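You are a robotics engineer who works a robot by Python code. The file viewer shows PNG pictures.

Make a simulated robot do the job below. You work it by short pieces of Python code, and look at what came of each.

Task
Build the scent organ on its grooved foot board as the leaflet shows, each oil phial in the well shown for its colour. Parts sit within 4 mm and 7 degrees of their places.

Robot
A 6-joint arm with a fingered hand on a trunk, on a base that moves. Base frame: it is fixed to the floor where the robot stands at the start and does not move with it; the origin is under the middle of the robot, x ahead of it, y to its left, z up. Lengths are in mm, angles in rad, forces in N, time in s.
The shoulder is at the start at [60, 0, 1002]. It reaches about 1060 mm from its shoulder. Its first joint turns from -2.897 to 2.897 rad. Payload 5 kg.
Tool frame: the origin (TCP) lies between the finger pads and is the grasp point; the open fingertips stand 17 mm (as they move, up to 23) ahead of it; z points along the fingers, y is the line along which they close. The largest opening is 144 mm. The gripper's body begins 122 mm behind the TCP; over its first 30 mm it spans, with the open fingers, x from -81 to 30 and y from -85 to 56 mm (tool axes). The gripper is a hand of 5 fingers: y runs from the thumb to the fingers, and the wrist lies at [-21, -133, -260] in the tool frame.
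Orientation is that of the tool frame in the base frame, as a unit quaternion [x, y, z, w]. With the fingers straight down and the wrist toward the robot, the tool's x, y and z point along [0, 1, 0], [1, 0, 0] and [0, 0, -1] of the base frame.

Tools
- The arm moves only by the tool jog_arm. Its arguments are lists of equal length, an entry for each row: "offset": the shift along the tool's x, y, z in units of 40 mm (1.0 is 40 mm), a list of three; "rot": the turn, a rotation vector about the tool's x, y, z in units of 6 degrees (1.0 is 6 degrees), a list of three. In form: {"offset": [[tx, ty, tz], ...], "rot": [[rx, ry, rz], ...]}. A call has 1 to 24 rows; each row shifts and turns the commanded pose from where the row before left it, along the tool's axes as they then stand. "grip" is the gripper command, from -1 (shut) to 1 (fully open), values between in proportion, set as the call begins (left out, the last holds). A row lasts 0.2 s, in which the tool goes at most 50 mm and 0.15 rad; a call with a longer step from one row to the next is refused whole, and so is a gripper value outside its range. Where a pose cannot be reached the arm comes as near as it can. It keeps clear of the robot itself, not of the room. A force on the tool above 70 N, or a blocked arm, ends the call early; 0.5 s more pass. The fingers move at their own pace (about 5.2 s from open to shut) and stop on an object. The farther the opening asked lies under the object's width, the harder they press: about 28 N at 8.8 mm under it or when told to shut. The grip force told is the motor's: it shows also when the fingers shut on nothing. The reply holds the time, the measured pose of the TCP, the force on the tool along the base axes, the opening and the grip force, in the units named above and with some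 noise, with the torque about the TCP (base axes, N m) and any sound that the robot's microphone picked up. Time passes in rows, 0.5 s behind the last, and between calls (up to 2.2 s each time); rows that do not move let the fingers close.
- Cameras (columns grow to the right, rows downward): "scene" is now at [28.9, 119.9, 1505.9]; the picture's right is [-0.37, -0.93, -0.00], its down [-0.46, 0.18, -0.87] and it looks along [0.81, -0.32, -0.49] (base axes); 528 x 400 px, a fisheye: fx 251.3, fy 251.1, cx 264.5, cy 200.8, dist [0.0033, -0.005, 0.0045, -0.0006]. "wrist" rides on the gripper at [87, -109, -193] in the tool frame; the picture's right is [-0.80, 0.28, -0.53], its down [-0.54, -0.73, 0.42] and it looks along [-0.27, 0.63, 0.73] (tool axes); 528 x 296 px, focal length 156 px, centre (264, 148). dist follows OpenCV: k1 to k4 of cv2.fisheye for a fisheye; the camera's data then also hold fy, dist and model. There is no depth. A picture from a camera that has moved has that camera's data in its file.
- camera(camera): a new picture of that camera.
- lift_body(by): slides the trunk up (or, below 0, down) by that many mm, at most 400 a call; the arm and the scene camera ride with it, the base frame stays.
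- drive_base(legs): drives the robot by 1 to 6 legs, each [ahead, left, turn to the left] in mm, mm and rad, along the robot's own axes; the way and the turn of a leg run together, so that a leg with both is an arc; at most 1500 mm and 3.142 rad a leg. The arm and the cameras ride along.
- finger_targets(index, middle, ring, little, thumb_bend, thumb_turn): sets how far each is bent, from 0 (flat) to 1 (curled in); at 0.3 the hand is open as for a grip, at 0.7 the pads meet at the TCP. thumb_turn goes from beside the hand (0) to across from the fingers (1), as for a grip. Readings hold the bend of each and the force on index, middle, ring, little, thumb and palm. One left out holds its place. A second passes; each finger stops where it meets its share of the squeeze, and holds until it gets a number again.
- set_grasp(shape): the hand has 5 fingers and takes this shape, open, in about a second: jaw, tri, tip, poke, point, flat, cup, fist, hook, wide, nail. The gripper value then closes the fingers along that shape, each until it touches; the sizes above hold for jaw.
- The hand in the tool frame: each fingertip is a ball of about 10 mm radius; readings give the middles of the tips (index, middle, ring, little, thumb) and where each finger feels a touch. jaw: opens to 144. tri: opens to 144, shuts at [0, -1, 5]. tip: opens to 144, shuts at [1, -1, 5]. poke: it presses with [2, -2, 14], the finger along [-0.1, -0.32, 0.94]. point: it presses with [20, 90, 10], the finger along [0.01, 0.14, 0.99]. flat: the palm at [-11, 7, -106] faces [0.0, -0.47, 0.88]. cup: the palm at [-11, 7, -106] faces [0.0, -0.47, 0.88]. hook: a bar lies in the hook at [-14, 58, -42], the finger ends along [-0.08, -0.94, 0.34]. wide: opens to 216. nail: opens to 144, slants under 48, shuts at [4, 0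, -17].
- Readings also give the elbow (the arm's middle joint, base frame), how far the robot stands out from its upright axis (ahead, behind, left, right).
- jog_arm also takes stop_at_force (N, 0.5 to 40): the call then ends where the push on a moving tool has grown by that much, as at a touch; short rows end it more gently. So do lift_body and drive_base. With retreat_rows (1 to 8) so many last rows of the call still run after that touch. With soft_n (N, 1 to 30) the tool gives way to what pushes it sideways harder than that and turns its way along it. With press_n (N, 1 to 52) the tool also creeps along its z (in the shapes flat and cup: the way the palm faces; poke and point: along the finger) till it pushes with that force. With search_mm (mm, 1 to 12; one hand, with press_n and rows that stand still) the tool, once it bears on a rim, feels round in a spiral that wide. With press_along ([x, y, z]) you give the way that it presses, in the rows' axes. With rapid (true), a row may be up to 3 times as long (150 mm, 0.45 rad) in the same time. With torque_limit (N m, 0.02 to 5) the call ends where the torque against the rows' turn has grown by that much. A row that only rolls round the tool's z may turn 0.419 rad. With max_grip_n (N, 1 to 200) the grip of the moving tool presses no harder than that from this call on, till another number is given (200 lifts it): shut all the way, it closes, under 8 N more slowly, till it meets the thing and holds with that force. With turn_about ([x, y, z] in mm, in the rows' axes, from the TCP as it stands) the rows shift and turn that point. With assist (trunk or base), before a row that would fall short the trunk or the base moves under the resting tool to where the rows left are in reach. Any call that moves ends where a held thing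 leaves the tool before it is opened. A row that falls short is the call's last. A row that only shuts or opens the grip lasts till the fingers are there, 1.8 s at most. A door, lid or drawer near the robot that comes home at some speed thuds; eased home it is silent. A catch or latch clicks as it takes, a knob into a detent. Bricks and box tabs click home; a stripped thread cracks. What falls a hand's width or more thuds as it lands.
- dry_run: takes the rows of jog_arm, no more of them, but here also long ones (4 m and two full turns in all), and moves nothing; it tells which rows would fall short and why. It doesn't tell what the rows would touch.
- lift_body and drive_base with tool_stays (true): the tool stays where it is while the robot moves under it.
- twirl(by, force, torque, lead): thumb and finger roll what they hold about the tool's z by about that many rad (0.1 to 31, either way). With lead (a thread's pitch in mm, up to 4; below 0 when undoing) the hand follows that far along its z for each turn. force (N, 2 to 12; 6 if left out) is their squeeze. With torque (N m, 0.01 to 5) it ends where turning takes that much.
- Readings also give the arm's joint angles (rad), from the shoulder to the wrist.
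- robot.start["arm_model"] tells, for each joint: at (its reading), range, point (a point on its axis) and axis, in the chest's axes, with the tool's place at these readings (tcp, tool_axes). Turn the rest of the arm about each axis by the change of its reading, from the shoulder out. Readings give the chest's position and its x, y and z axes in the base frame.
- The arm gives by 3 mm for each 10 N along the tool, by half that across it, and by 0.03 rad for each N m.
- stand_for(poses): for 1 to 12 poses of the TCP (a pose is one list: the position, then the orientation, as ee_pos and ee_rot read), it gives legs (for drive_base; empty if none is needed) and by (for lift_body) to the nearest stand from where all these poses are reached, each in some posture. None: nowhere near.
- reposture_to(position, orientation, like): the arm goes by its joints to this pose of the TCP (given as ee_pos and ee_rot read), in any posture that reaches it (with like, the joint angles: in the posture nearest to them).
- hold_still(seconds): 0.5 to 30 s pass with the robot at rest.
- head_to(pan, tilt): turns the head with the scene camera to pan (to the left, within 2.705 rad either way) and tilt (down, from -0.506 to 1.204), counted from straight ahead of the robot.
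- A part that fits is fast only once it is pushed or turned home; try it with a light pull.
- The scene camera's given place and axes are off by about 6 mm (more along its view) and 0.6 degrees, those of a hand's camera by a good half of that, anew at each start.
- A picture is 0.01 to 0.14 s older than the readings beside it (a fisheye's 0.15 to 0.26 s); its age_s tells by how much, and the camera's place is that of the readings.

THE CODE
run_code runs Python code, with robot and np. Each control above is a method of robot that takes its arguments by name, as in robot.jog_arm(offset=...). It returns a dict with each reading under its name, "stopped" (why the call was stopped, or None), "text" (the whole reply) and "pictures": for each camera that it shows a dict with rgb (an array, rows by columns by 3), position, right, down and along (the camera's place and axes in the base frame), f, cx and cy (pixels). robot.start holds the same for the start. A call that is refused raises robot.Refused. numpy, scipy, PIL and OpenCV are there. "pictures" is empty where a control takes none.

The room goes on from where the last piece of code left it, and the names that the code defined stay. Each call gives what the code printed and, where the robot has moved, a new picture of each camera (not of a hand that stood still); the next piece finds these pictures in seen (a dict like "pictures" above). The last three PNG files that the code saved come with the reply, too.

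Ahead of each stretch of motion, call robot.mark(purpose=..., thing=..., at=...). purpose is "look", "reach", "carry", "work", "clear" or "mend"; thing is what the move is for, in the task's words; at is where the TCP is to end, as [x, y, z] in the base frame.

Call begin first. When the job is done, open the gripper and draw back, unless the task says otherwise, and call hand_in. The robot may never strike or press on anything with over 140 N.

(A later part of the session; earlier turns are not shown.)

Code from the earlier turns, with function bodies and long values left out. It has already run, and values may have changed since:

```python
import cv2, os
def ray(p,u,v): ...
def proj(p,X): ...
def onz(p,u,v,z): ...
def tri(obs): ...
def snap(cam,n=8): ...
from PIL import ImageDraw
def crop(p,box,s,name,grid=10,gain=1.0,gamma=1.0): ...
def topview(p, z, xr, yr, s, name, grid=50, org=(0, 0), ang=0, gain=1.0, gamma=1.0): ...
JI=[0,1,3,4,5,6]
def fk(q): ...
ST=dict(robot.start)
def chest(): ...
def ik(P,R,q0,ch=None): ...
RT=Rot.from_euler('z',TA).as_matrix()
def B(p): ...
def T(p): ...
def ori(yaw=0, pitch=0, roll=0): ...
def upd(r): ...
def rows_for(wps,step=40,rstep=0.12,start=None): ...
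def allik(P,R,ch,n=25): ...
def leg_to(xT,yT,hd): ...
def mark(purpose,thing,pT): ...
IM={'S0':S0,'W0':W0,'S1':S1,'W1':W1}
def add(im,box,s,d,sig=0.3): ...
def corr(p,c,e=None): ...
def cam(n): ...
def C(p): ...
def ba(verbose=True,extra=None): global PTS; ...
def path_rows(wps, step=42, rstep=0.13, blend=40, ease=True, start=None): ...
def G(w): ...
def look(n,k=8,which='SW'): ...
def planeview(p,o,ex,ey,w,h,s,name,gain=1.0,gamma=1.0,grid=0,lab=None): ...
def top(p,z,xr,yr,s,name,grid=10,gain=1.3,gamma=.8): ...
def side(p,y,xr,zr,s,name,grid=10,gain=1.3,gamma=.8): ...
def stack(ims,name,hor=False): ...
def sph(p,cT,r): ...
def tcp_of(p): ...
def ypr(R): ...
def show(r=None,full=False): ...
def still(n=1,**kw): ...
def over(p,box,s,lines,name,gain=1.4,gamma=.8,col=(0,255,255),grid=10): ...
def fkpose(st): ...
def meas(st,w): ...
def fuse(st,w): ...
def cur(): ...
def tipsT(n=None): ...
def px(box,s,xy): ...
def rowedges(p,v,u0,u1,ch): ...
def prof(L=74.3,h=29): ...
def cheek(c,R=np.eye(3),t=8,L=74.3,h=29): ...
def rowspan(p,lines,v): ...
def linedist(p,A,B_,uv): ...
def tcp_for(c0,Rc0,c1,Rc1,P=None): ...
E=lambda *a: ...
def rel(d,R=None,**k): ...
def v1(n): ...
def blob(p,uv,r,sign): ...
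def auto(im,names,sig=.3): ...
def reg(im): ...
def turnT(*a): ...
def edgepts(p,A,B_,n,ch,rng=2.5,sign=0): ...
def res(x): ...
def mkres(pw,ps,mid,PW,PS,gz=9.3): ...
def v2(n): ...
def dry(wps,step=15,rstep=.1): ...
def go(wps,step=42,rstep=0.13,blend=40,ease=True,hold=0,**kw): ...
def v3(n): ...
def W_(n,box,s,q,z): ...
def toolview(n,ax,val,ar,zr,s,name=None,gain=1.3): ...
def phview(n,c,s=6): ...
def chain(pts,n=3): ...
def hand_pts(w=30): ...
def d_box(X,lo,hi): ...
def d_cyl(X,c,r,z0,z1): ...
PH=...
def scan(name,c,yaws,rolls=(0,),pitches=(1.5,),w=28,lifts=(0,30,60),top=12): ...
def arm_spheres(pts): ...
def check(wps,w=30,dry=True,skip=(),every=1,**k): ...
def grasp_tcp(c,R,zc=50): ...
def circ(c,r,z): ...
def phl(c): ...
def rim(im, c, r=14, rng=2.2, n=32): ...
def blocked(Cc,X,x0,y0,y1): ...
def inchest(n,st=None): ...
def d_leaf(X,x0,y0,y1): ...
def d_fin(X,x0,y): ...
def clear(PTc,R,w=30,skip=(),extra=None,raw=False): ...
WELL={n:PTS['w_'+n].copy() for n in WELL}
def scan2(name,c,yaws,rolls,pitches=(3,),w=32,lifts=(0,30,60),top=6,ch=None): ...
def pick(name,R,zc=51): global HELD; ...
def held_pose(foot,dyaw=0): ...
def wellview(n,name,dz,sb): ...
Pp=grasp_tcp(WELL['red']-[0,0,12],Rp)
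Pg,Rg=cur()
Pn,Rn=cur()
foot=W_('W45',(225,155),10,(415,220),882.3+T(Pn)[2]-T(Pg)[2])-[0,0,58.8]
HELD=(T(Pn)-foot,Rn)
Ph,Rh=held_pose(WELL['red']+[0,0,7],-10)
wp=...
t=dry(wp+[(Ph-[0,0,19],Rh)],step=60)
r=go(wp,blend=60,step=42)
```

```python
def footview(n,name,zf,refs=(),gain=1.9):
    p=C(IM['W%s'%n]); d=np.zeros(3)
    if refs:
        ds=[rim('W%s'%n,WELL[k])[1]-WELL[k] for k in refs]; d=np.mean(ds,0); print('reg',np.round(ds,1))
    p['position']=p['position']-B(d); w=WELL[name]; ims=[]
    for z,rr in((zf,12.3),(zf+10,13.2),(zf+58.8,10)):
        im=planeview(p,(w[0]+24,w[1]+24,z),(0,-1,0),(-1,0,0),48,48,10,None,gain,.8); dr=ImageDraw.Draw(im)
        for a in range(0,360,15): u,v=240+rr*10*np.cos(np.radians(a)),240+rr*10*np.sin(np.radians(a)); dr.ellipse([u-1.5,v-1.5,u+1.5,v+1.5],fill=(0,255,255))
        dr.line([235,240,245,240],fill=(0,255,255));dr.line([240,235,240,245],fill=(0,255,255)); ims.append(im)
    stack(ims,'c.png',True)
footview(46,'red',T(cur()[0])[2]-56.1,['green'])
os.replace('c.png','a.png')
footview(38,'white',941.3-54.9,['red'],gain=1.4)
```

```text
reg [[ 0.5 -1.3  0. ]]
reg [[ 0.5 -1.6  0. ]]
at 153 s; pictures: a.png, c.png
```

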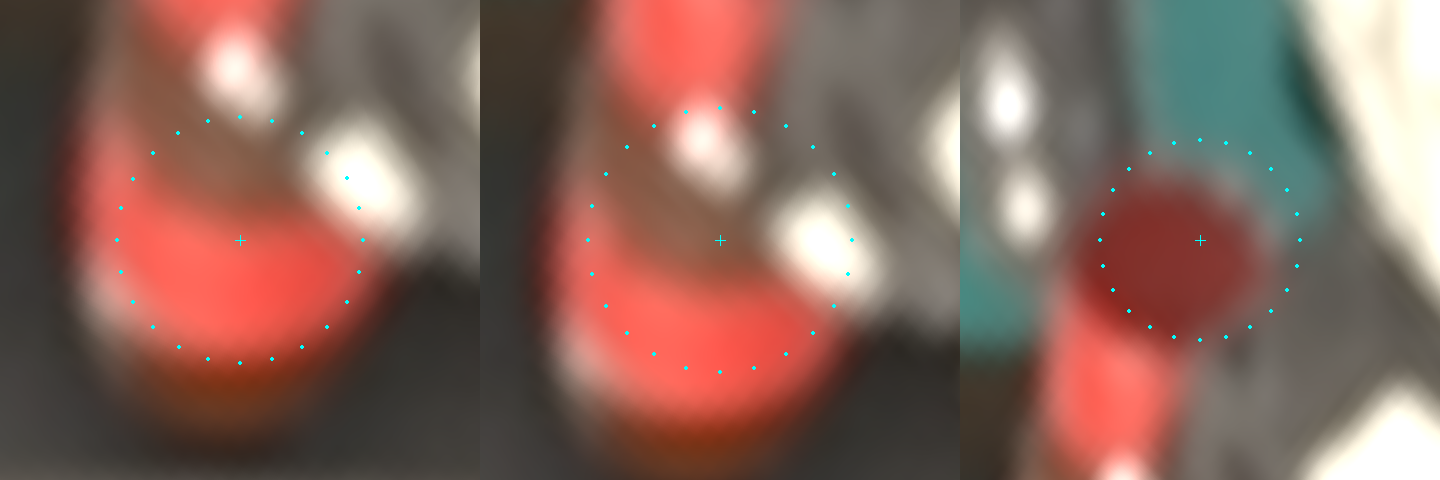

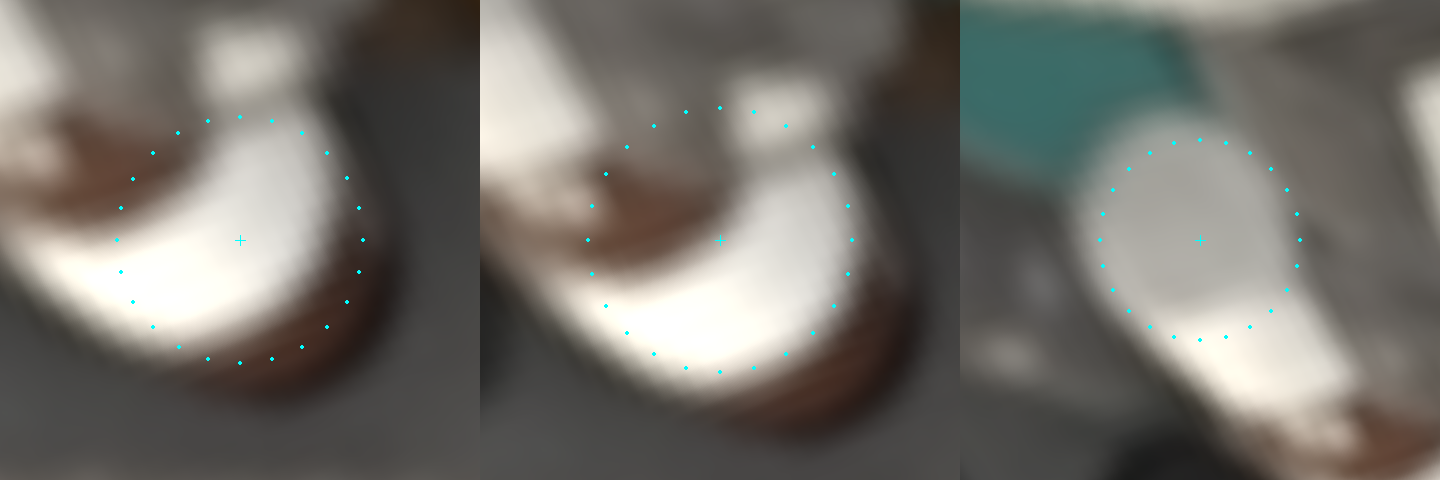

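```python
def lower(dx,dy,depth=21):
    P=T(cur()[0])
    r=go([(P+[dx,dy,-1],None),(P+[dx,dy,-depth],None)],step=2,blend=1,ease=False,stop_at_force=2.5,hold=2)
    print('foot z',(T(cur()[0])[2]-HELD[0][2]).round(1)); return r
r=lower(4.8,-1.7,20)
wellview(47,'red',-9,None)
```

```text
t 155.2 stop stopped in row 11: the force on the tool changed by as much as was asked; the commanded pose now lies on the row's line, as far along as the tool got T [608.3 304.1 928. ] ypr [24.7  2.8 -0.2] (ee [608.  304.5 927.5] ) F [-0.5 -0.2 -0.4] tq [-0.01  0.01 -0.01] w 21.2 g 8.8 ff [6.9, 0.0, 0.0, 0.0, 6.9, 0.1]
   touch [[-0.2, 17.9, 5.1], None, None, None, [-3.7, -3.1, 4.9]]
foot z 871.9
at 155 s; pictures: scene, wrist, a.png, b.png
```

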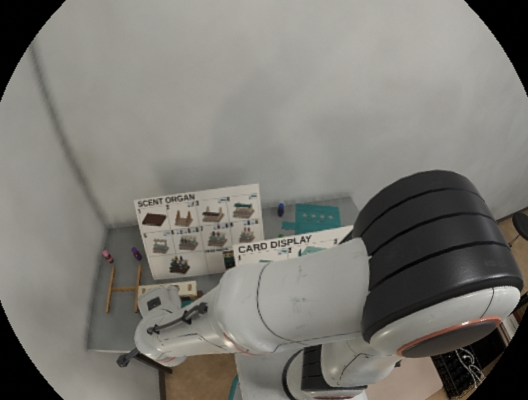

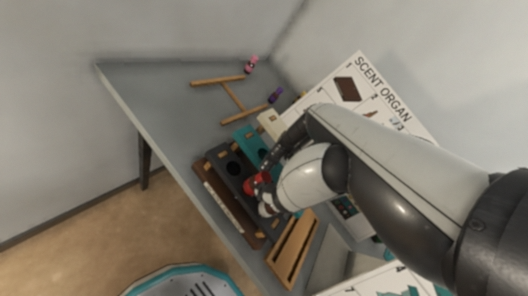

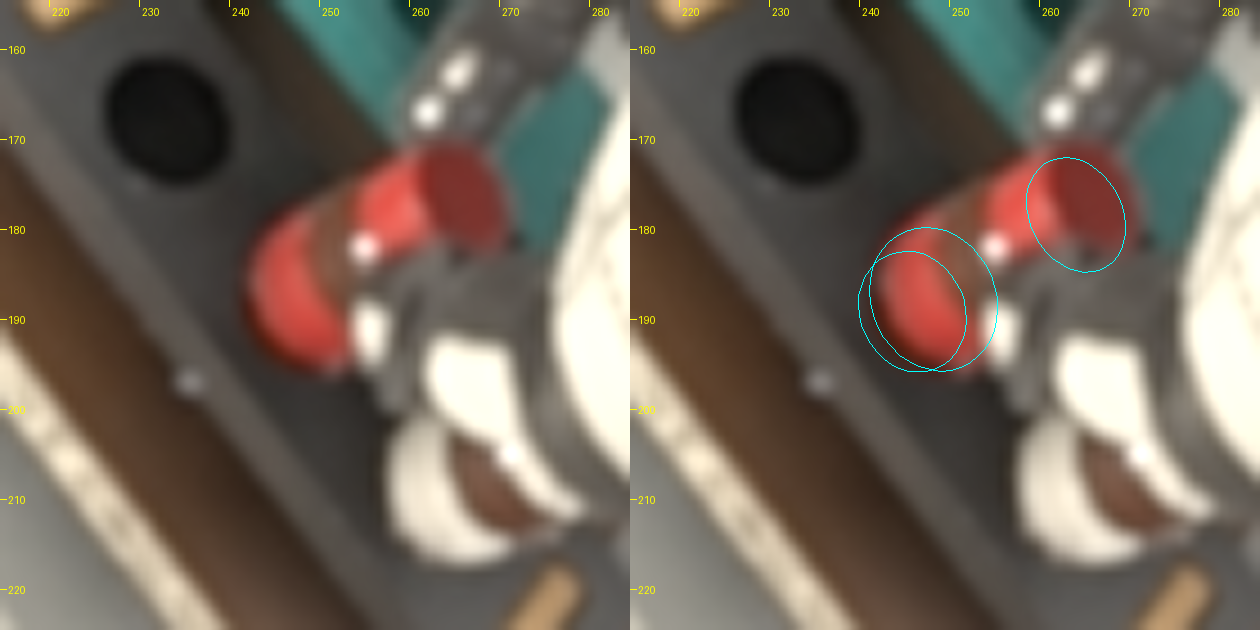

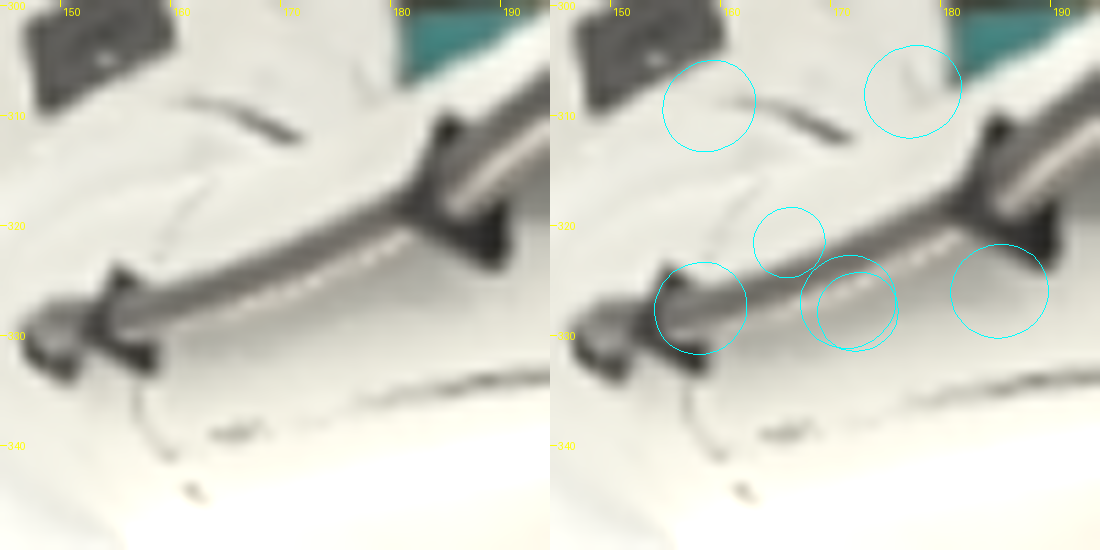

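```python
mark('clear','red oil phial',[606,303,1000])
r=still(1,grip=G(35));print(r['fingertips'])
PH['red']=tuple(WELL['red']-[0,0,9])
scan2('green',PH['green'],range(30,91,5),range(0,26,5),(3,),lifts=(0,30,60,100),top=5)
Rg_=ori(50,3,15); Pg_=grasp_tcp(PH['green'],Rg_,51)
P=T(cur()[0])
wp=[(P+[-3,-1,60],None),((640,280,1080),None),((760,120,1150),ori(38,3,5)),((900,-105,1130),Rg_),(Pg_+[0,0,120],Rg_),(Pg_+[0,0,32],Rg_)]
check(wp,w=34,skip=('green',),blend=50,step=45)
```

```text
t 157.3 stop  T [608.7 302.6 927.6] ypr [24.6  2.8 -0.2] (ee [608.5 302.9 927.6] ) F [ 0.   0.1 -0.2] tq [0.03 0.02 0.  ] w 35.9 g 0.0 ff [0.0, 0.0, 0.0, 0.1, 0.1, 0.1]
[[1.0, 28.2, 4.7], [-11.9, -4.4, -67.9], [-35.1, -9.8, -78.2], [-52.4, -12.1, -87.2], [-0.1, -28.6, 4.9]]
green (28, 35, 3, 20) [ 0.44  0.55  1.94  0.8   1.05 -2.03] [ 590. -154. 1409.] {'card': 28, 'table': 39}
green (31, 40, 3, 20) [ 0.43  0.58  1.88  0.72  1.12 -2.05] [ 598. -156. 1402.] {'card': 33, 'table': 39}
green (26, 45, 3, 20) [ 0.42  0.61  1.83  0.64  1.19 -2.08] [ 606. -158. 1395.] {'card': 39, 'table': 39}
green (23, 45, 3, 15) [ 0.41  0.55  1.9   0.71  1.08 -2.12] [ 593. -149. 1408.] {'card': 25, 'table': 39}
green (24, 30, 3, 20) [ 0.44  0.52  1.99  0.89  0.98 -2.  ] [ 581. -151. 1415.] {'card': 24, 'table': 39}
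[608. 302. 949.] [-1.25 -0.11  2.53 -1.35  0.62  1.67] 0.0 elb [ 391.  -65. 1483.] wr [ 483.  223. 1202.] organ 28 ph 10
[609. 300. 991.] [-1.24 -0.22  2.49 -1.18  0.69  1.42] 0.0 elb [ 380. -100. 1481.] wr [ 485.  220. 1244.]
[ 622.  291. 1031.] [-1.2  -0.31  2.45 -1.04  0.74  1.19] 0.0 elb [ 367. -128. 1476.] wr [ 497.  212. 1284.]
[ 638.  278. 1066.] [-1.13 -0.38  2.42 -0.94  0.78  0.99] 0.0 elb [ 352. -149. 1470.] wr [ 514.  199. 1319.]
[ 659.  255. 1090.] [-1.   -0.45  2.41 -0.76  0.74  0.72] 0.0 elb [ 328. -165. 1462.] wr [ 539.  168. 1343.]
[ 682.  223. 1105.] [-0.81 -0.51  2.42 -0.49  0.68  0.35] 0.0 elb [ 296. -166. 1454.] wr [ 570.  127. 1358.]
[ 707.  191. 1119.] [-0.61 -0.54  2.4  -0.17  0.68 -0.1 ] 0.0 elb [ 272. -149. 1451.] wr [ 601.   85. 1371.]
[ 731.  159. 1133.] [-0.41 -0.52  2.35  0.09  0.75 -0.53] 0.0 elb [ 262. -122. 1453.] wr [ 633.   44. 1384.]
[ 755.  125. 1144.] [-0.23 -0.47  2.3   0.27  0.87 -0.89] 0.0 elb [ 269.  -93. 1460.] wr [ 665.    2. 1394.]
[ 778.   91. 1147.] [-0.07 -0.39  2.24  0.37  0.99 -1.16] 0.0 elb [ 293.  -71. 1469.] wr [ 697.  -41. 1396.] card 44
[ 801.   54. 1144.] [ 0.07 -0.29  2.17  0.41  1.11 -1.38] 0.0 elb [ 327.  -60. 1477.] wr [ 730.  -85. 1392.]
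[ 823.   18. 1141.] [ 0.18 -0.18  2.08  0.42  1.23 -1.54] 0.0 elb [ 367.  -59. 1482.] wr [ 762. -128. 1387.]
[ 846.  -18. 1138.] [ 0.27 -0.06  1.97  0.4   1.34 -1.68] 0.0 elb [ 409.  -68. 1482.] wr [ 795. -172. 1382.]
[ 869.  -55. 1134.] [ 0.34  0.06  1.85  0.36  1.45 -1.78] 0.0 elb [ 450.  -84. 1477.] wr [ 828. -215. 1377.]
[ 888.  -86. 1126.] [ 0.39  0.18  1.73  0.32  1.55 -1.86] 0.0 elb [ 488. -102. 1468.] wr [ 858. -252. 1366.]
[ 899. -101. 1101.] [ 0.41  0.26  1.7   0.32  1.55 -1.91] 0.0 elb [ 510. -114. 1459.] wr [ 873. -269. 1340.]
[ 901. -101. 1061.] [ 0.41  0.3   1.75  0.37  1.46 -1.95] 0.0 elb [ 523. -119. 1453.] wr [ 875. -269. 1299.] scent 39
[ 902.  -98. 1018.] [ 0.41  0.35  1.79  0.43  1.38 -1.98] 0.0 elb [ 538. -125. 1446.] wr [ 875. -267. 1257.] scent 24
[902. -97. 975.] [ 0.4   0.41  1.82  0.49  1.3  -2.03] 0.0 elb [ 555. -132. 1436.] wr [ 876. -265. 1214.] scent 19
[902. -97. 932.] [ 0.4   0.48  1.84  0.55  1.23 -2.08] 0.0 elb [ 575. -140. 1423.] wr [ 876. -265. 1171.] scent 26
[902. -97. 911.] [ 0.4   0.52  1.85  0.59  1.2  -2.11] 0.0 elb [ 585. -144. 1415.] wr [ 876. -265. 1149.] card 42 scent 31
21 every row is in reach
at 157 s; pictures: scene, wrist
```

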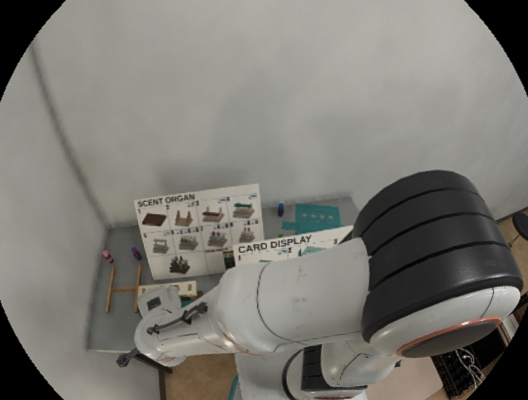

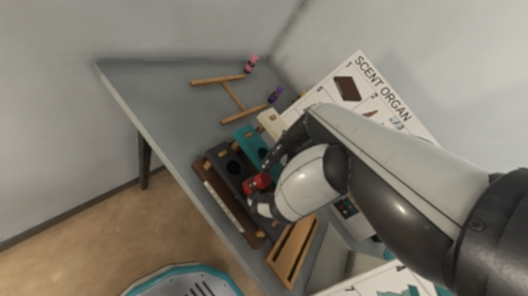

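```python
Rg_=ori(43,3,18); Pg_=grasp_tcp(PH['green'],Rg_,51)
for y in(0,10,20,30):
    R=ori(y,3,18);Pq=grasp_tcp(WELL['green']-[0,0,9],R,51);q,e,pts=ik(B(Pq),R,ST['joint angles']);print(y,q[JI].round(2),round(e,1),clear(Pq,R,34,('green',)))
wp=[(P+[-3,-1,60],None),((640,280,1080),None),((760,120,1155),ori(35,3,6)),((900,-112,1130),Rg_),(Pg_+[0,-8,120],Rg_),(Pg_+[0,0,32],Rg_)]
check(wp,w=34,skip=('green',),blend=50,step=45,every=4)
mark('reach','green oil phial',Pg_)
r=go(wp,blend=50,step=45);print(r['fingertips'])
look(48,12)
over(C(IM['W48']),(200,140,300,240),9,phl(PH['green']),'a.png',col=(255,0,0),gain=1.8)
crop(IM['S48'],(120,270,230,360),9,'b.png',gain=1.5,gamma=.8)
```

```text
0 [-1.32  0.05  2.5  -1.61  0.7   2.49] 0.0 {'card': 158, 'scent': 189, 'wall': 262, 'back': 435, 'organ': 4, 'table': 87, 'ph': 22}
10 [-1.24  0.01  2.55 -1.79  0.53  2.54] 0.0 {'card': 159, 'scent': 190, 'wall': 284, 'back': 433, 'organ': 4, 'table': 87, 'ph': 25}
20 [-1.14 -0.01  2.57 -2.03  0.36  2.65] 2.2 {'card': 157, 'scent': 191, 'wall': 284, 'back': 421, 'organ': 4, 'table': 87, 'ph': 19}
30 [-1.04 -0.02  2.57 -2.52  0.21  3.  ] 3.5 {'card': 154, 'scent': 185, 'wall': 276, 'back': 408, 'organ': 5, 'table': 87, 'ph': 13}
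[608. 302. 949.] [-1.25 -0.11  2.53 -1.35  0.62  1.67] 0.0 elb [ 391.  -65. 1483.] wr [ 483.  223. 1203.] organ 28 ph 11
[ 659.  254. 1091.] [-0.99 -0.46  2.41 -0.76  0.75  0.72] 0.0 elb [ 327. -166. 1462.] wr [ 540.  167. 1344.]
[ 756.  124. 1149.] [-0.23 -0.48  2.29  0.25  0.87 -0.82] 0.0 elb [ 266.  -94. 1459.] wr [ 663.    1. 1398.]
[ 846.  -22. 1140.] [ 0.29 -0.08  1.99  0.42  1.31 -1.59] 0.0 elb [ 403.  -67. 1483.] wr [ 786. -178. 1381.]
[ 901. -108. 1062.] [ 0.44  0.29  1.77  0.42  1.43 -1.85] 0.0 elb [ 518. -122. 1455.] wr [ 863. -282. 1296.]
[902. -97. 911.] [ 0.42  0.51  1.88  0.65  1.16 -2.03] 0.0 elb [ 581. -146. 1417.] wr [ 864. -270. 1144.] card 43 scent 40
21 every row is in reach
t 162.6 stop  T [901.8 -96.2 909.6] ypr [43.2  3.3 18. ] (ee [901.9 -96.1 909. ] ) F [0.1 0.  0.5] tq [-0.   -0.02 -0.03] w 35.7 g 0.0 ff [0.1, 0.0, 0.0, 0.1, 0.0, 0.0]
[[1.0, 28.2, 4.7], [-11.9, -4.4, -67.9], [-35.1, -9.8, -78.2], [-52.4, -12.1, -87.2], [-0.1, -28.6, 4.9]]
at 163 s; pictures: scene, wrist, a.png, b.png
```

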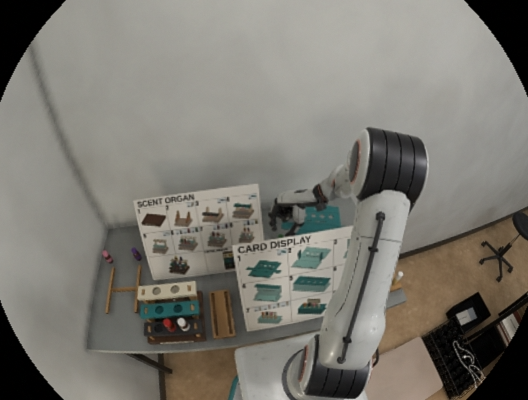

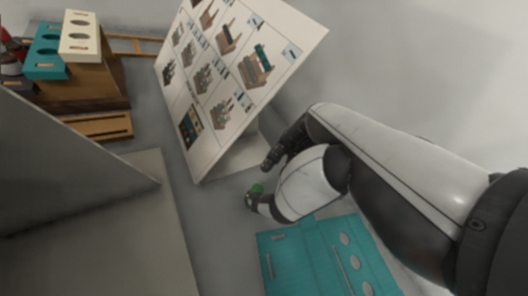

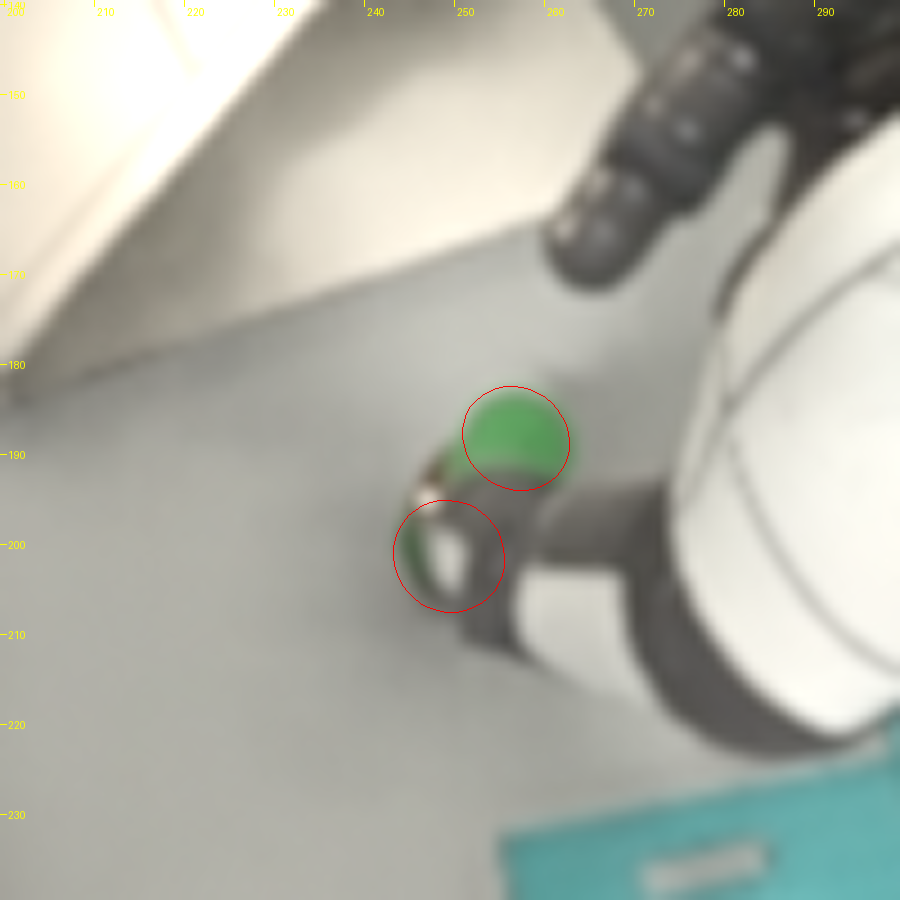

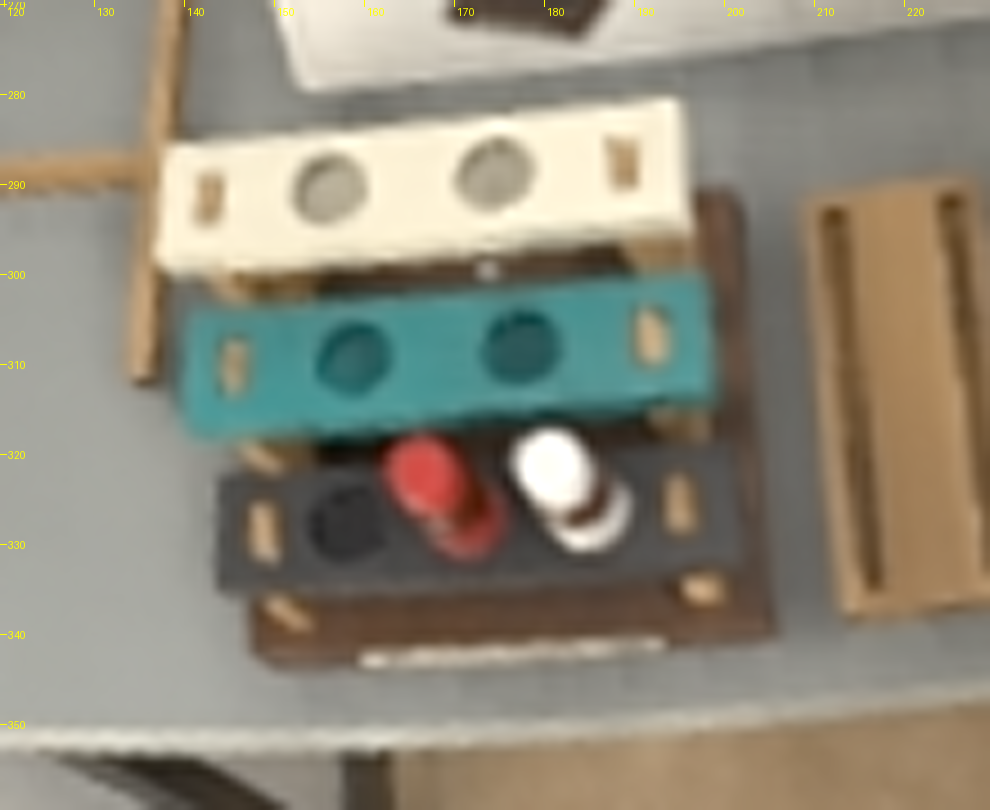

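```python
PH['green']=(*W_('W48',(200,140),9,(519,443),882.3)[:2],823.5);print(PH['green'])
Rt=ori(3,3,18);Pt=grasp_tcp(WELL['green']-[0,0,12],Rt,51)
t=dry([(Pg_+[0,-8,120],Rg_),((900,-112,1160),Rg_),((770,130,1185),ori(20,3,18)),((630,330,1070),Rt),(Pt+[0,0,75],Rt),(Pt,Rt)],step=60);print(t);assert t.startswith('every')
pick('green',Rg_)
mark('carry','green oil phial into the front left well',Pt)
Ph,Rh=held_pose(WELL['green']+[0,0,7],-40)
wp=[(T(cur()[0])+[0,-8,120],None),((900,-112,1160),None),((770,130,1185),held_pose([0,0,0],-23)[1]),((630,335,1070),Rh),(Ph+[0,0,55],Rh),(Ph,Rh)]
check(wp,w=20,skip=('green',),blend=60,step=45,every=3)
r=go(wp,blend=60,step=45);print(r['fingertips'][0],r['fingertips'][4])
wellview(49,'green',7,None)
footview(49,'green',T(cur()[0])[2]-HELD[0][2],[])
```

```text
(np.float64(900.8), np.float64(-97.2), 823.5)
every row is in reach
t 164.4 stop  T [902.5 -99.1 879.3] ypr [43.2  2.8 17.9] (ee [902.1 -99.5 879.2] ) F [0.  0.7 0.2] tq [-0.01 -0.03  0.  ] w 35.7 g 0.0 ff [0.0, 0.0, 0.1, 0.0, 0.1, 0.1]
t 166.6 stop  T [902.7 -99.2 879.4] ypr [43.1  2.8 17.8] (ee [902.2 -99.5 879.4] ) F [ 0.1 -0.   0.1] tq [0.03 0.02 0.  ] w 16.7 g 8.0 ff [6.7, 0.0, 0.0, 0.1, 6.6, 0.0]
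   touch [[1.1, 11.8, 5.0], None, None, None, [0.6, -8.8, 4.9]]
[1.3, 19.1, 6.2] [-0.2, -17.2, 4.1]
[ 903. -101.  901.] [ 0.42  0.52  1.88  0.66  1.15 -2.05] 0.0 elb [ 586. -150. 1413.] wr [ 865. -273. 1135.] card 39
[ 902. -108. 1032.] [ 0.44  0.32  1.8   0.45  1.37 -1.88] 0.0 elb [ 529. -127. 1450.] wr [ 865. -280. 1266.] scent 41
[ 892.  -97. 1148.] [ 0.42  0.18  1.7   0.32  1.58 -1.76] 0.0 elb [ 485. -107. 1468.] wr [ 854. -269. 1382.]
[ 837.    5. 1172.] [ 0.25 -0.17  2.02  0.43  1.28 -1.36] 0.0 elb [ 373.  -61. 1482.] wr [ 767. -156. 1406.]
[ 775.  119. 1179.] [-0.13 -0.47  2.25  0.33  0.92 -0.66] 0.0 elb [ 270.  -83. 1460.] wr [ 676.  -27. 1413.]
[ 709.  220. 1135.] [-0.66 -0.56  2.41 -0.27  0.62  0.46] 0.0 elb [ 273. -162. 1447.] wr [ 589.   90. 1369.]
[ 642.  317. 1079.] [-1.17 -0.36  2.42 -1.05  0.76  1.58] 0.0 elb [ 360. -146. 1472.] wr [ 506.  206. 1313.]
[614. 345. 964.] [-1.3  -0.07  2.49 -1.46  0.68  2.25] 0.0 elb [ 397.  -52. 1482.] wr [ 474.  237. 1199.] organ 42 ph 37
[614. 345. 943.] [-1.3  -0.01  2.51 -1.56  0.66  2.39] 0.0 elb [ 402.  -32. 1481.] wr [ 474.  237. 1177.] organ 21 ph 26
23 every row is in reach
t 172.5 stop  T [617.8 346.6 943.6] ypr [ 3.   2.7 18.3] (ee [618.5 346.6 944.4] ) F [ 0.1 -0.8 -0.2] tq [-0.01 -0.01  0.  ] w 16.6 g 8.2 ff [6.7, 0.0, 0.0, 0.1, 6.5, 0.1]
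   touch [[0.9, 12.0, 4.9], None, None, None, [0.9, -9.2, 4.9]]
[1.3, 19.1, 6.2] [-0.2, -17.5, 3.8]
at 173 s; pictures: scene, wrist, a.png, b.png, c.png
```

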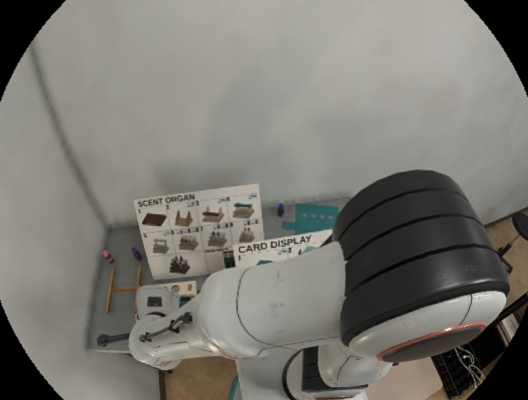

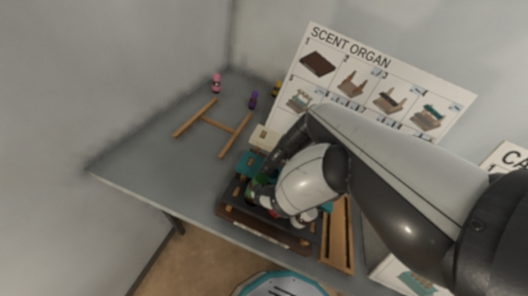

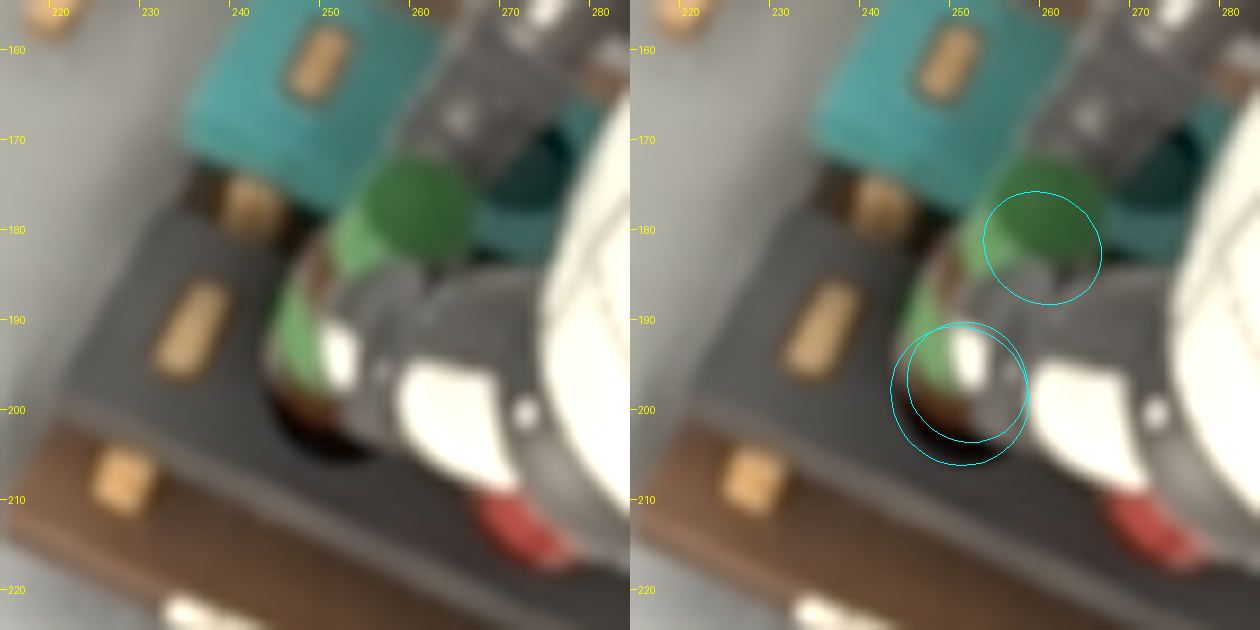

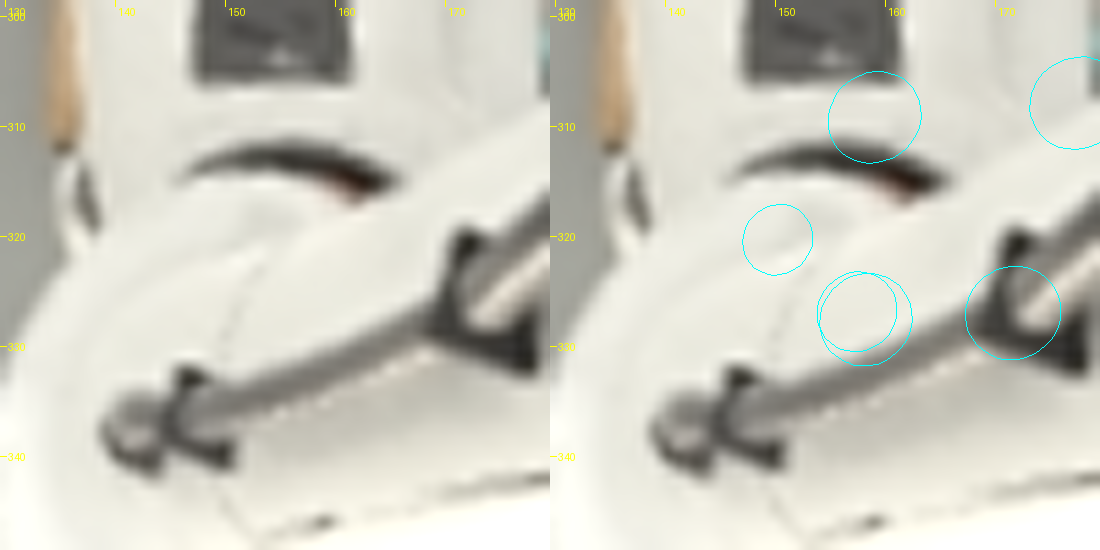

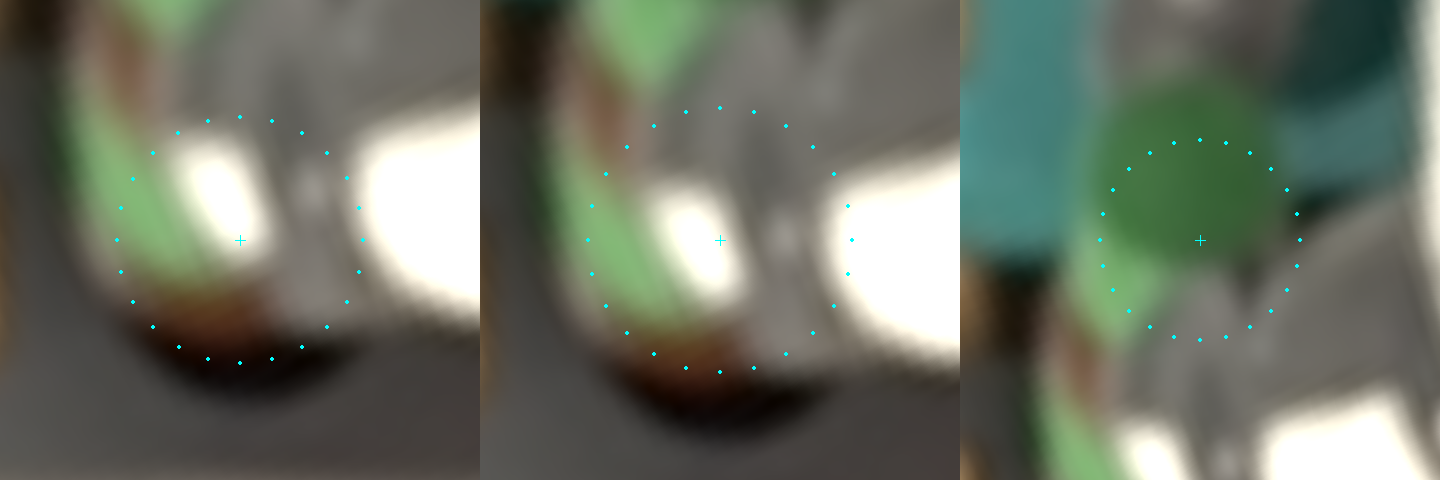

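```python
def lower(dx,dy,depth=21,rot=(0,0,0)):
    P,R=cur();P=T(P); Z=E(*rot); h=np.array([0,0,HELD[0][2]]); P=P+Z@h-h; R=RT@Z@RT.T@R
    r=go([(P+[dx,dy,-1],R),(P+[dx,dy,-depth],R)],step=2,rstep=.02,blend=1,ease=False,stop_at_force=2.5,hold=2)
    print('foot z',(T(cur()[0])[2]-HELD[0][2]).round(1)); return r
r=lower(-2.4,-1,23,(0,-3,0))
wellview(50,'green',-9,None)
```

```text
t 175.7 stop stopped in row 13: the force on the tool changed by as much as was asked; the commanded pose now lies on the row's line, as far along as the tool got T [610.5 346.  927.1] ypr [ 3.   5.5 17.9] (ee [609.6 346.1 926.4] ) F [-0.   0.1  0.5] tq [-0.01 -0.    0.01] w 18.9 g 7.6 ff [6.9, 0.1, 0.0, 0.0, 6.9, 0.0]
   touch [[1.2, 11.0, 5.6], None, None, None, [0.7, -10.1, 5.4]]
foot z 871.2
at 176 s; pictures: scene, wrist, a.png, b.png
```

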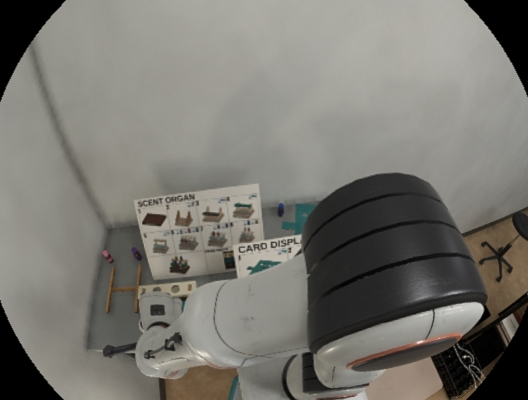

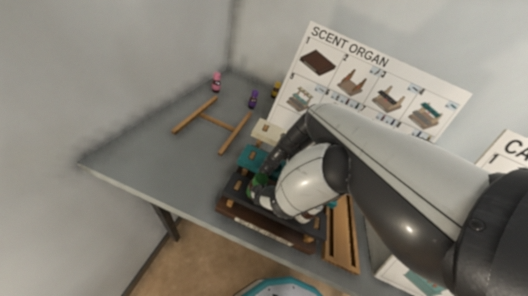

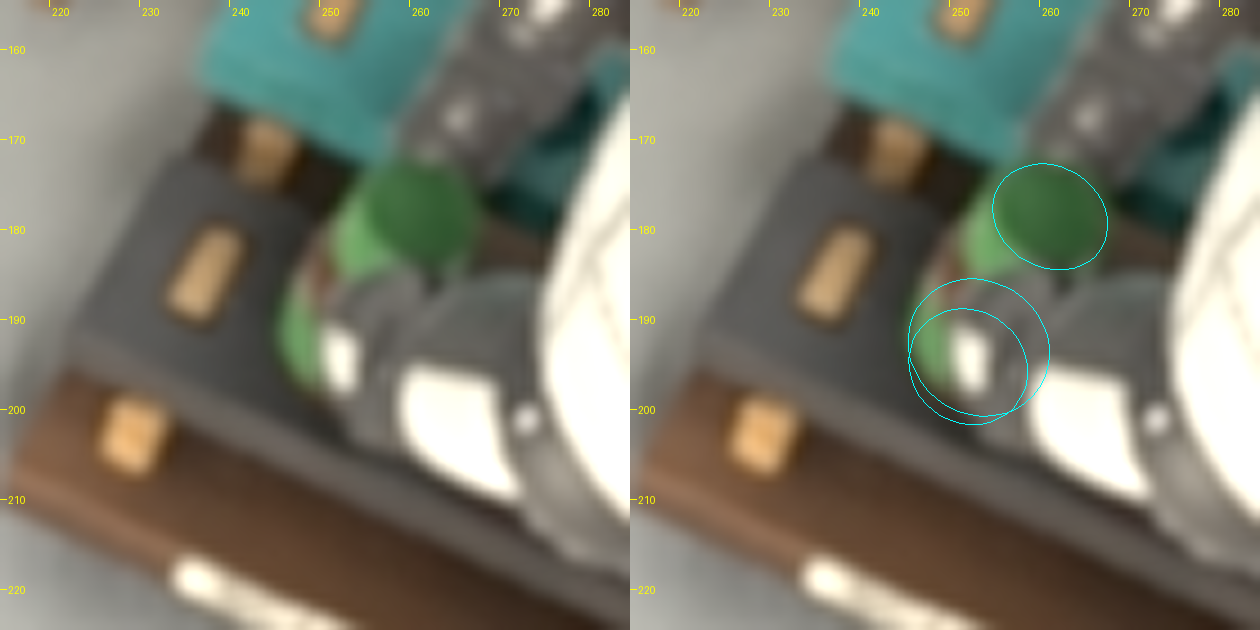

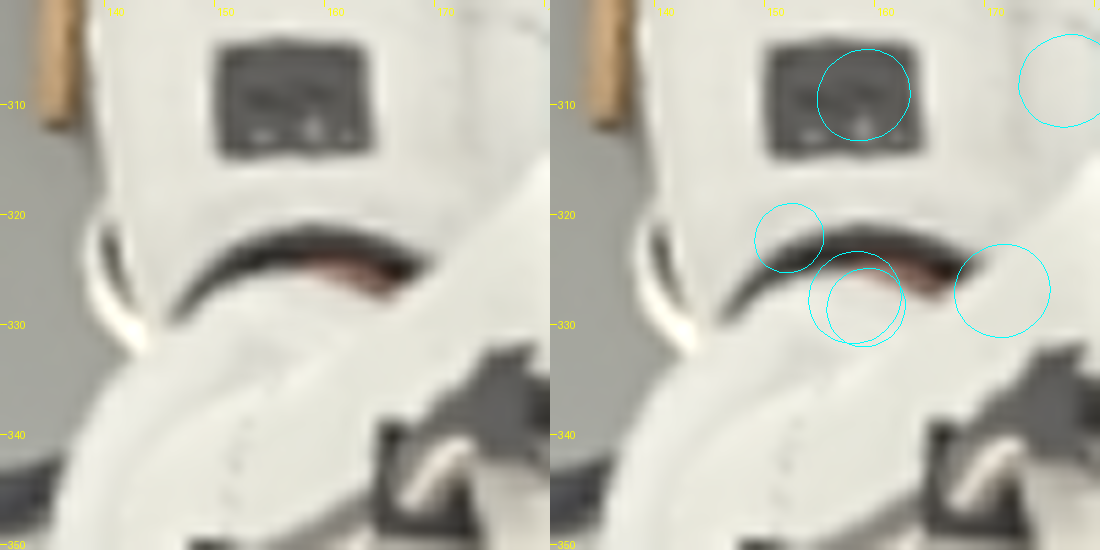

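```python
PH['green']=tuple(WELL['green']-[0,0,9])
def scan2(name,c,yaws,rolls,pitches=(3,),w=34,lifts=(0,30,60),top=6,ch=None,q0=None,cap=25):
    out=[]
    for y in yaws:
        for ro in rolls:
            for pi in pitches:
                R=ori(y,pi,ro); cs=[clear(grasp_tcp(c,R,51)+[0,0,dz],R,w,(name,)) for dz in lifts]
                d={k:min(x[k] for x in cs) for k in cs[0]}; out.append((min(d.values()),y,pi,ro))
    out.sort(key=lambda o:-(min(o[0],cap)-.2*abs(o[3])-.5*abs(o[2]-3))); k=0
    for o in out[:150]:
        R=ori(*o[1:]);P=grasp_tcp(c,R,51); q,e,pts=ik(B(P),R,q0 or ST['joint angles'],ch)
        if e<1:
            print(name,o,q[JI].round(2),T(pts[3]).round(),T(pts[5]).round(),{a:b for a,b in clear(P,R,w,(name,),arm_spheres(pts)).items() if b<35}); k+=1
            if k>=top: break
scan2('pink',PH['pink'],range(0,51,5),range(0,26,5),top=4)
scan2('purple',PH['purple'],range(-60,31,10),range(-20,11,5),top=4)
scan2('blue',PH['blue'],range(-130,131,10),range(-40,41,5),(3,10,17),w=30,lifts=(0,30),top=10,q0=[0,.5,0,1.8,-1,1,1.5],cap=15)
scan2('blue',PH['blue'],range(-130,131,10),range(-40,41,5),(3,10,17),w=30,lifts=(0,30),top=10,q0=[0,.5,0,1.8,1,.6,-2],cap=15)
scan2('yellow',PH['yellow'],range(-130,131,10),range(-40,41,5),(3,10,17),w=30,lifts=(0,30),top=10,q0=[0,.5,0,1.8,-1,1,1.5],ch=(B([330,280,1126]),RT),cap=15)
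```

```text
pink (25, 20, 3, 10) [-0.9   0.99  1.09 -0.68  0.51  0.92] [ 585.  187. 1288.] [ 817.  486. 1124.] {'wall': 25}
pink (32, 15, 3, 15) [-0.9   0.96  1.15 -0.74  0.44  1.12] [ 584.  183. 1296.] [ 814.  475. 1117.] {'wall': 32}
pink (31, 20, 3, 15) [-0.87  0.96  1.15 -0.57  0.39  0.91] [ 589.  178. 1296.] [ 825.  465. 1117.] {'wall': 31}
pink (27, 25, 3, 15) [-0.85  0.96  1.15 -0.34  0.35  0.63] [ 595.  174. 1295.] [ 837.  456. 1117.] {'wall': 27}
purple (28, 10, 3, -20) [-0.97  0.97  1.13 -1.22  1.13  0.91] [ 564.  197. 1295.] [ 772.  509. 1123.] {}
purple (30, 20, 3, -20) [-0.96  0.89  1.27 -1.23  0.93  0.92] [ 561.  183. 1318.] [ 767.  482. 1123.] {'scent': 34}
purple (31, 30, 3, -20) [-0.93  0.83  1.38 -1.24  0.73  0.91] [ 559.  168. 1337.] [ 767.  453. 1123.] {'scent': 32}
purple (22, 10, 3, -15) [-0.95  0.91  1.22 -1.18  1.01  1.  ] [ 564.  185. 1312.] [ 776.  487. 1129.] {'scent': 24}
blue (16, 90, 3, -30) [ 0.38  0.75  1.57 -1.74 -1.16  0.63] [ 642. -161. 1358.] [ 947. -280. 1107.] {'back': 16}
blue (19, 100, 3, -30) [ 0.39  0.83  1.43 -1.79 -1.34  0.67] [ 657. -170. 1337.] [ 974. -297. 1107.] {'back': 19}
blue (23, 110, 3, -30) [0.39 0.91 1.28 0.43 1.54 2.96] [ 672. -176. 1313.] [1004. -310. 1107.] {'back': 23}
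blue (19, 120, 3, -30) [0.38 1.   1.1  0.26 1.74 2.83] [ 688. -180. 1283.] [1035. -317. 1107.] {'back': 19}
blue (20, -50, 3, 35) [ 0.17  0.54  2.08  0.3  -0.45  0.82] [ 604.  -97. 1409.] [ 839. -134. 1072.] {'card': 21, 'scent': 23, 'back': 20}
blue (15, 40, 3, -35) [ 0.14  0.53  2.01 -0.42 -0.38 -0.36] [ 601.  -90. 1412.] [ 864. -125. 1097.] {'back': 15}
blue (17, 50, 3, -35) [ 0.21  0.54  1.99 -0.88 -0.48 -0.03] [ 602. -106. 1409.] [ 865. -159. 1097.] {'back': 17}
blue (17, 60, 3, -35) [ 0.27  0.57  1.94 -1.18 -0.62  0.17] [ 607. -121. 1403.] [ 873. -193. 1097.] {'back': 17}
blue (19, 70, 3, -35) [ 0.32  0.61  1.86 -1.39 -0.78  0.3 ] [ 614. -136. 1394.] [ 885. -225. 1097.] {'back': 19}
blue (21, 80, 3, -35) [ 0.36  0.66  1.76 -1.53 -0.94  0.39] [ 624. -150. 1381.] [ 904. -254. 1097.] {'back': 21}
blue (16, -60, 3, 40) [ 0.1   0.56  2.12  0.61 -0.6   0.82] [ 610.  -84. 1406.] [ 828. -105. 1056.] {'card': 8, 'scent': 16, 'back': 27}
blue (15, -40, 3, 40) [ 0.28  0.59  2.06  2.54  0.56 -2.12] [ 611. -125. 1399.] [ 832. -186. 1056.] {'card': 11, 'back': 15}
blue (13, -40, 3, 35) [ 0.25  0.56  2.05  2.68  0.44 -2.2 ] [ 606. -115. 1405.] [ 842. -173. 1072.] {'card': 23, 'back': 13}
blue (7, -50, 3, 10) [ 0.01  0.56  1.85  1.97 -0.5  -0.96] [ 613.  -64. 1404.] [ 915.  -66. 1124.] {'scent': 10, 'back': 7}
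blue (8, -50, 3, 15) [ 0.04  0.54  1.91  1.74 -0.4  -0.74] [ 607.  -71. 1409.] [ 899.  -81. 1117.] {'scent': 8, 'back': 10}
blue (11, -40, 3, 30) [ 0.21  0.54  2.02  2.86  0.32 -2.35] [ 603. -107. 1409.] [ 853. -160. 1086.] {'scent': 27, 'back': 11}
blue (16, -40, 10, 35) [ 0.22  0.57  2.1   2.83  0.63 -2.48] [ 611. -111. 1402.] [ 824. -158. 1053.] {'card': 4, 'back': 16}
blue (12, 30, 3, -40) [ 0.03  0.54  2.04  0.41 -0.46 -0.98] [ 606.  -68. 1409.] [ 859.  -74. 1084.] {'scent': 12, 'back': 12}
blue (14, 30, 17, -15) [ 0.28  0.57  1.97  1.97  0.61 -2.98] [ 607. -124. 1402.] [ 861. -195. 1086.] {'back': 14, 'table': 34}
blue (9, 90, 3, -25) [ 0.37  0.78  1.48  0.65  1.21 -3.  ] [ 651. -160. 1349.] [ 969. -280. 1117.] {'back': 9}
yellow (15, -70, 3, 10) [-0.43  0.76  1.5  -1.21  1.16  1.94] [ 637.  393. 1356.] [ 948.  535. 1124.] {'scent': 27, 'back': 20}
yellow (16, -80, 3, 15) [-0.45  0.79  1.48 -1.23  1.24  2.11] [ 640.  401. 1349.] [ 947.  548. 1117.] {'scent': 28, 'back': 16}
yellow (15, -90, 3, 25) [-0.49  0.8   1.51 -1.31  1.28  2.42] [ 638.  411. 1345.] [ 929.  565. 1098.] {'scent': 28, 'wall': 32, 'back': 33}
yellow (11, -60, 3, 5) [-0.41  0.75  1.51 -1.2   1.1   1.77] [ 636.  388. 1360.] [ 949.  525. 1129.] {'scent': 28, 'back': 11}
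yellow (19, -70, 10, 10) [-0.48  0.8   1.49 -1.35  1.27  2.  ] [ 640.  409. 1345.] [ 938.  562. 1105.] {'scent': 31, 'back': 25}
yellow (14, -60, 10, 5) [-0.46  0.77  1.52 -1.36  1.18  1.87] [ 636.  403. 1352.] [ 934.  551. 1109.] {'scent': 32, 'back': 14}
yellow (13, -90, 3, 20) [-0.47  0.82  1.43 -1.25  1.35  2.26] [ 645.  410. 1338.] [ 950.  566. 1109.] {'scent': 30, 'wall': 32, 'back': 13}
yellow (19, -80, 10, 15) [-0.49  0.84  1.44 -1.36  1.37  2.12] [ 645.  417. 1334.] [ 943.  577. 1098.] {'scent': 33, 'wall': 21, 'back': 20}
yellow (15, -80, 10, 20) [-0.5   0.8   1.53 -1.41  1.29  2.28] [ 637.  416. 1343.] [ 922.  571. 1089.] {'scent': 29, 'wall': 26}
yellow (11, -60, 10, 0) [-0.46  0.82  1.42 -1.32  1.29  1.71] [ 646.  408. 1338.] [ 954.  563. 1112.] {'wall': 34, 'back': 11}
at 176 s; pictures: none, as the robot has not moved
```

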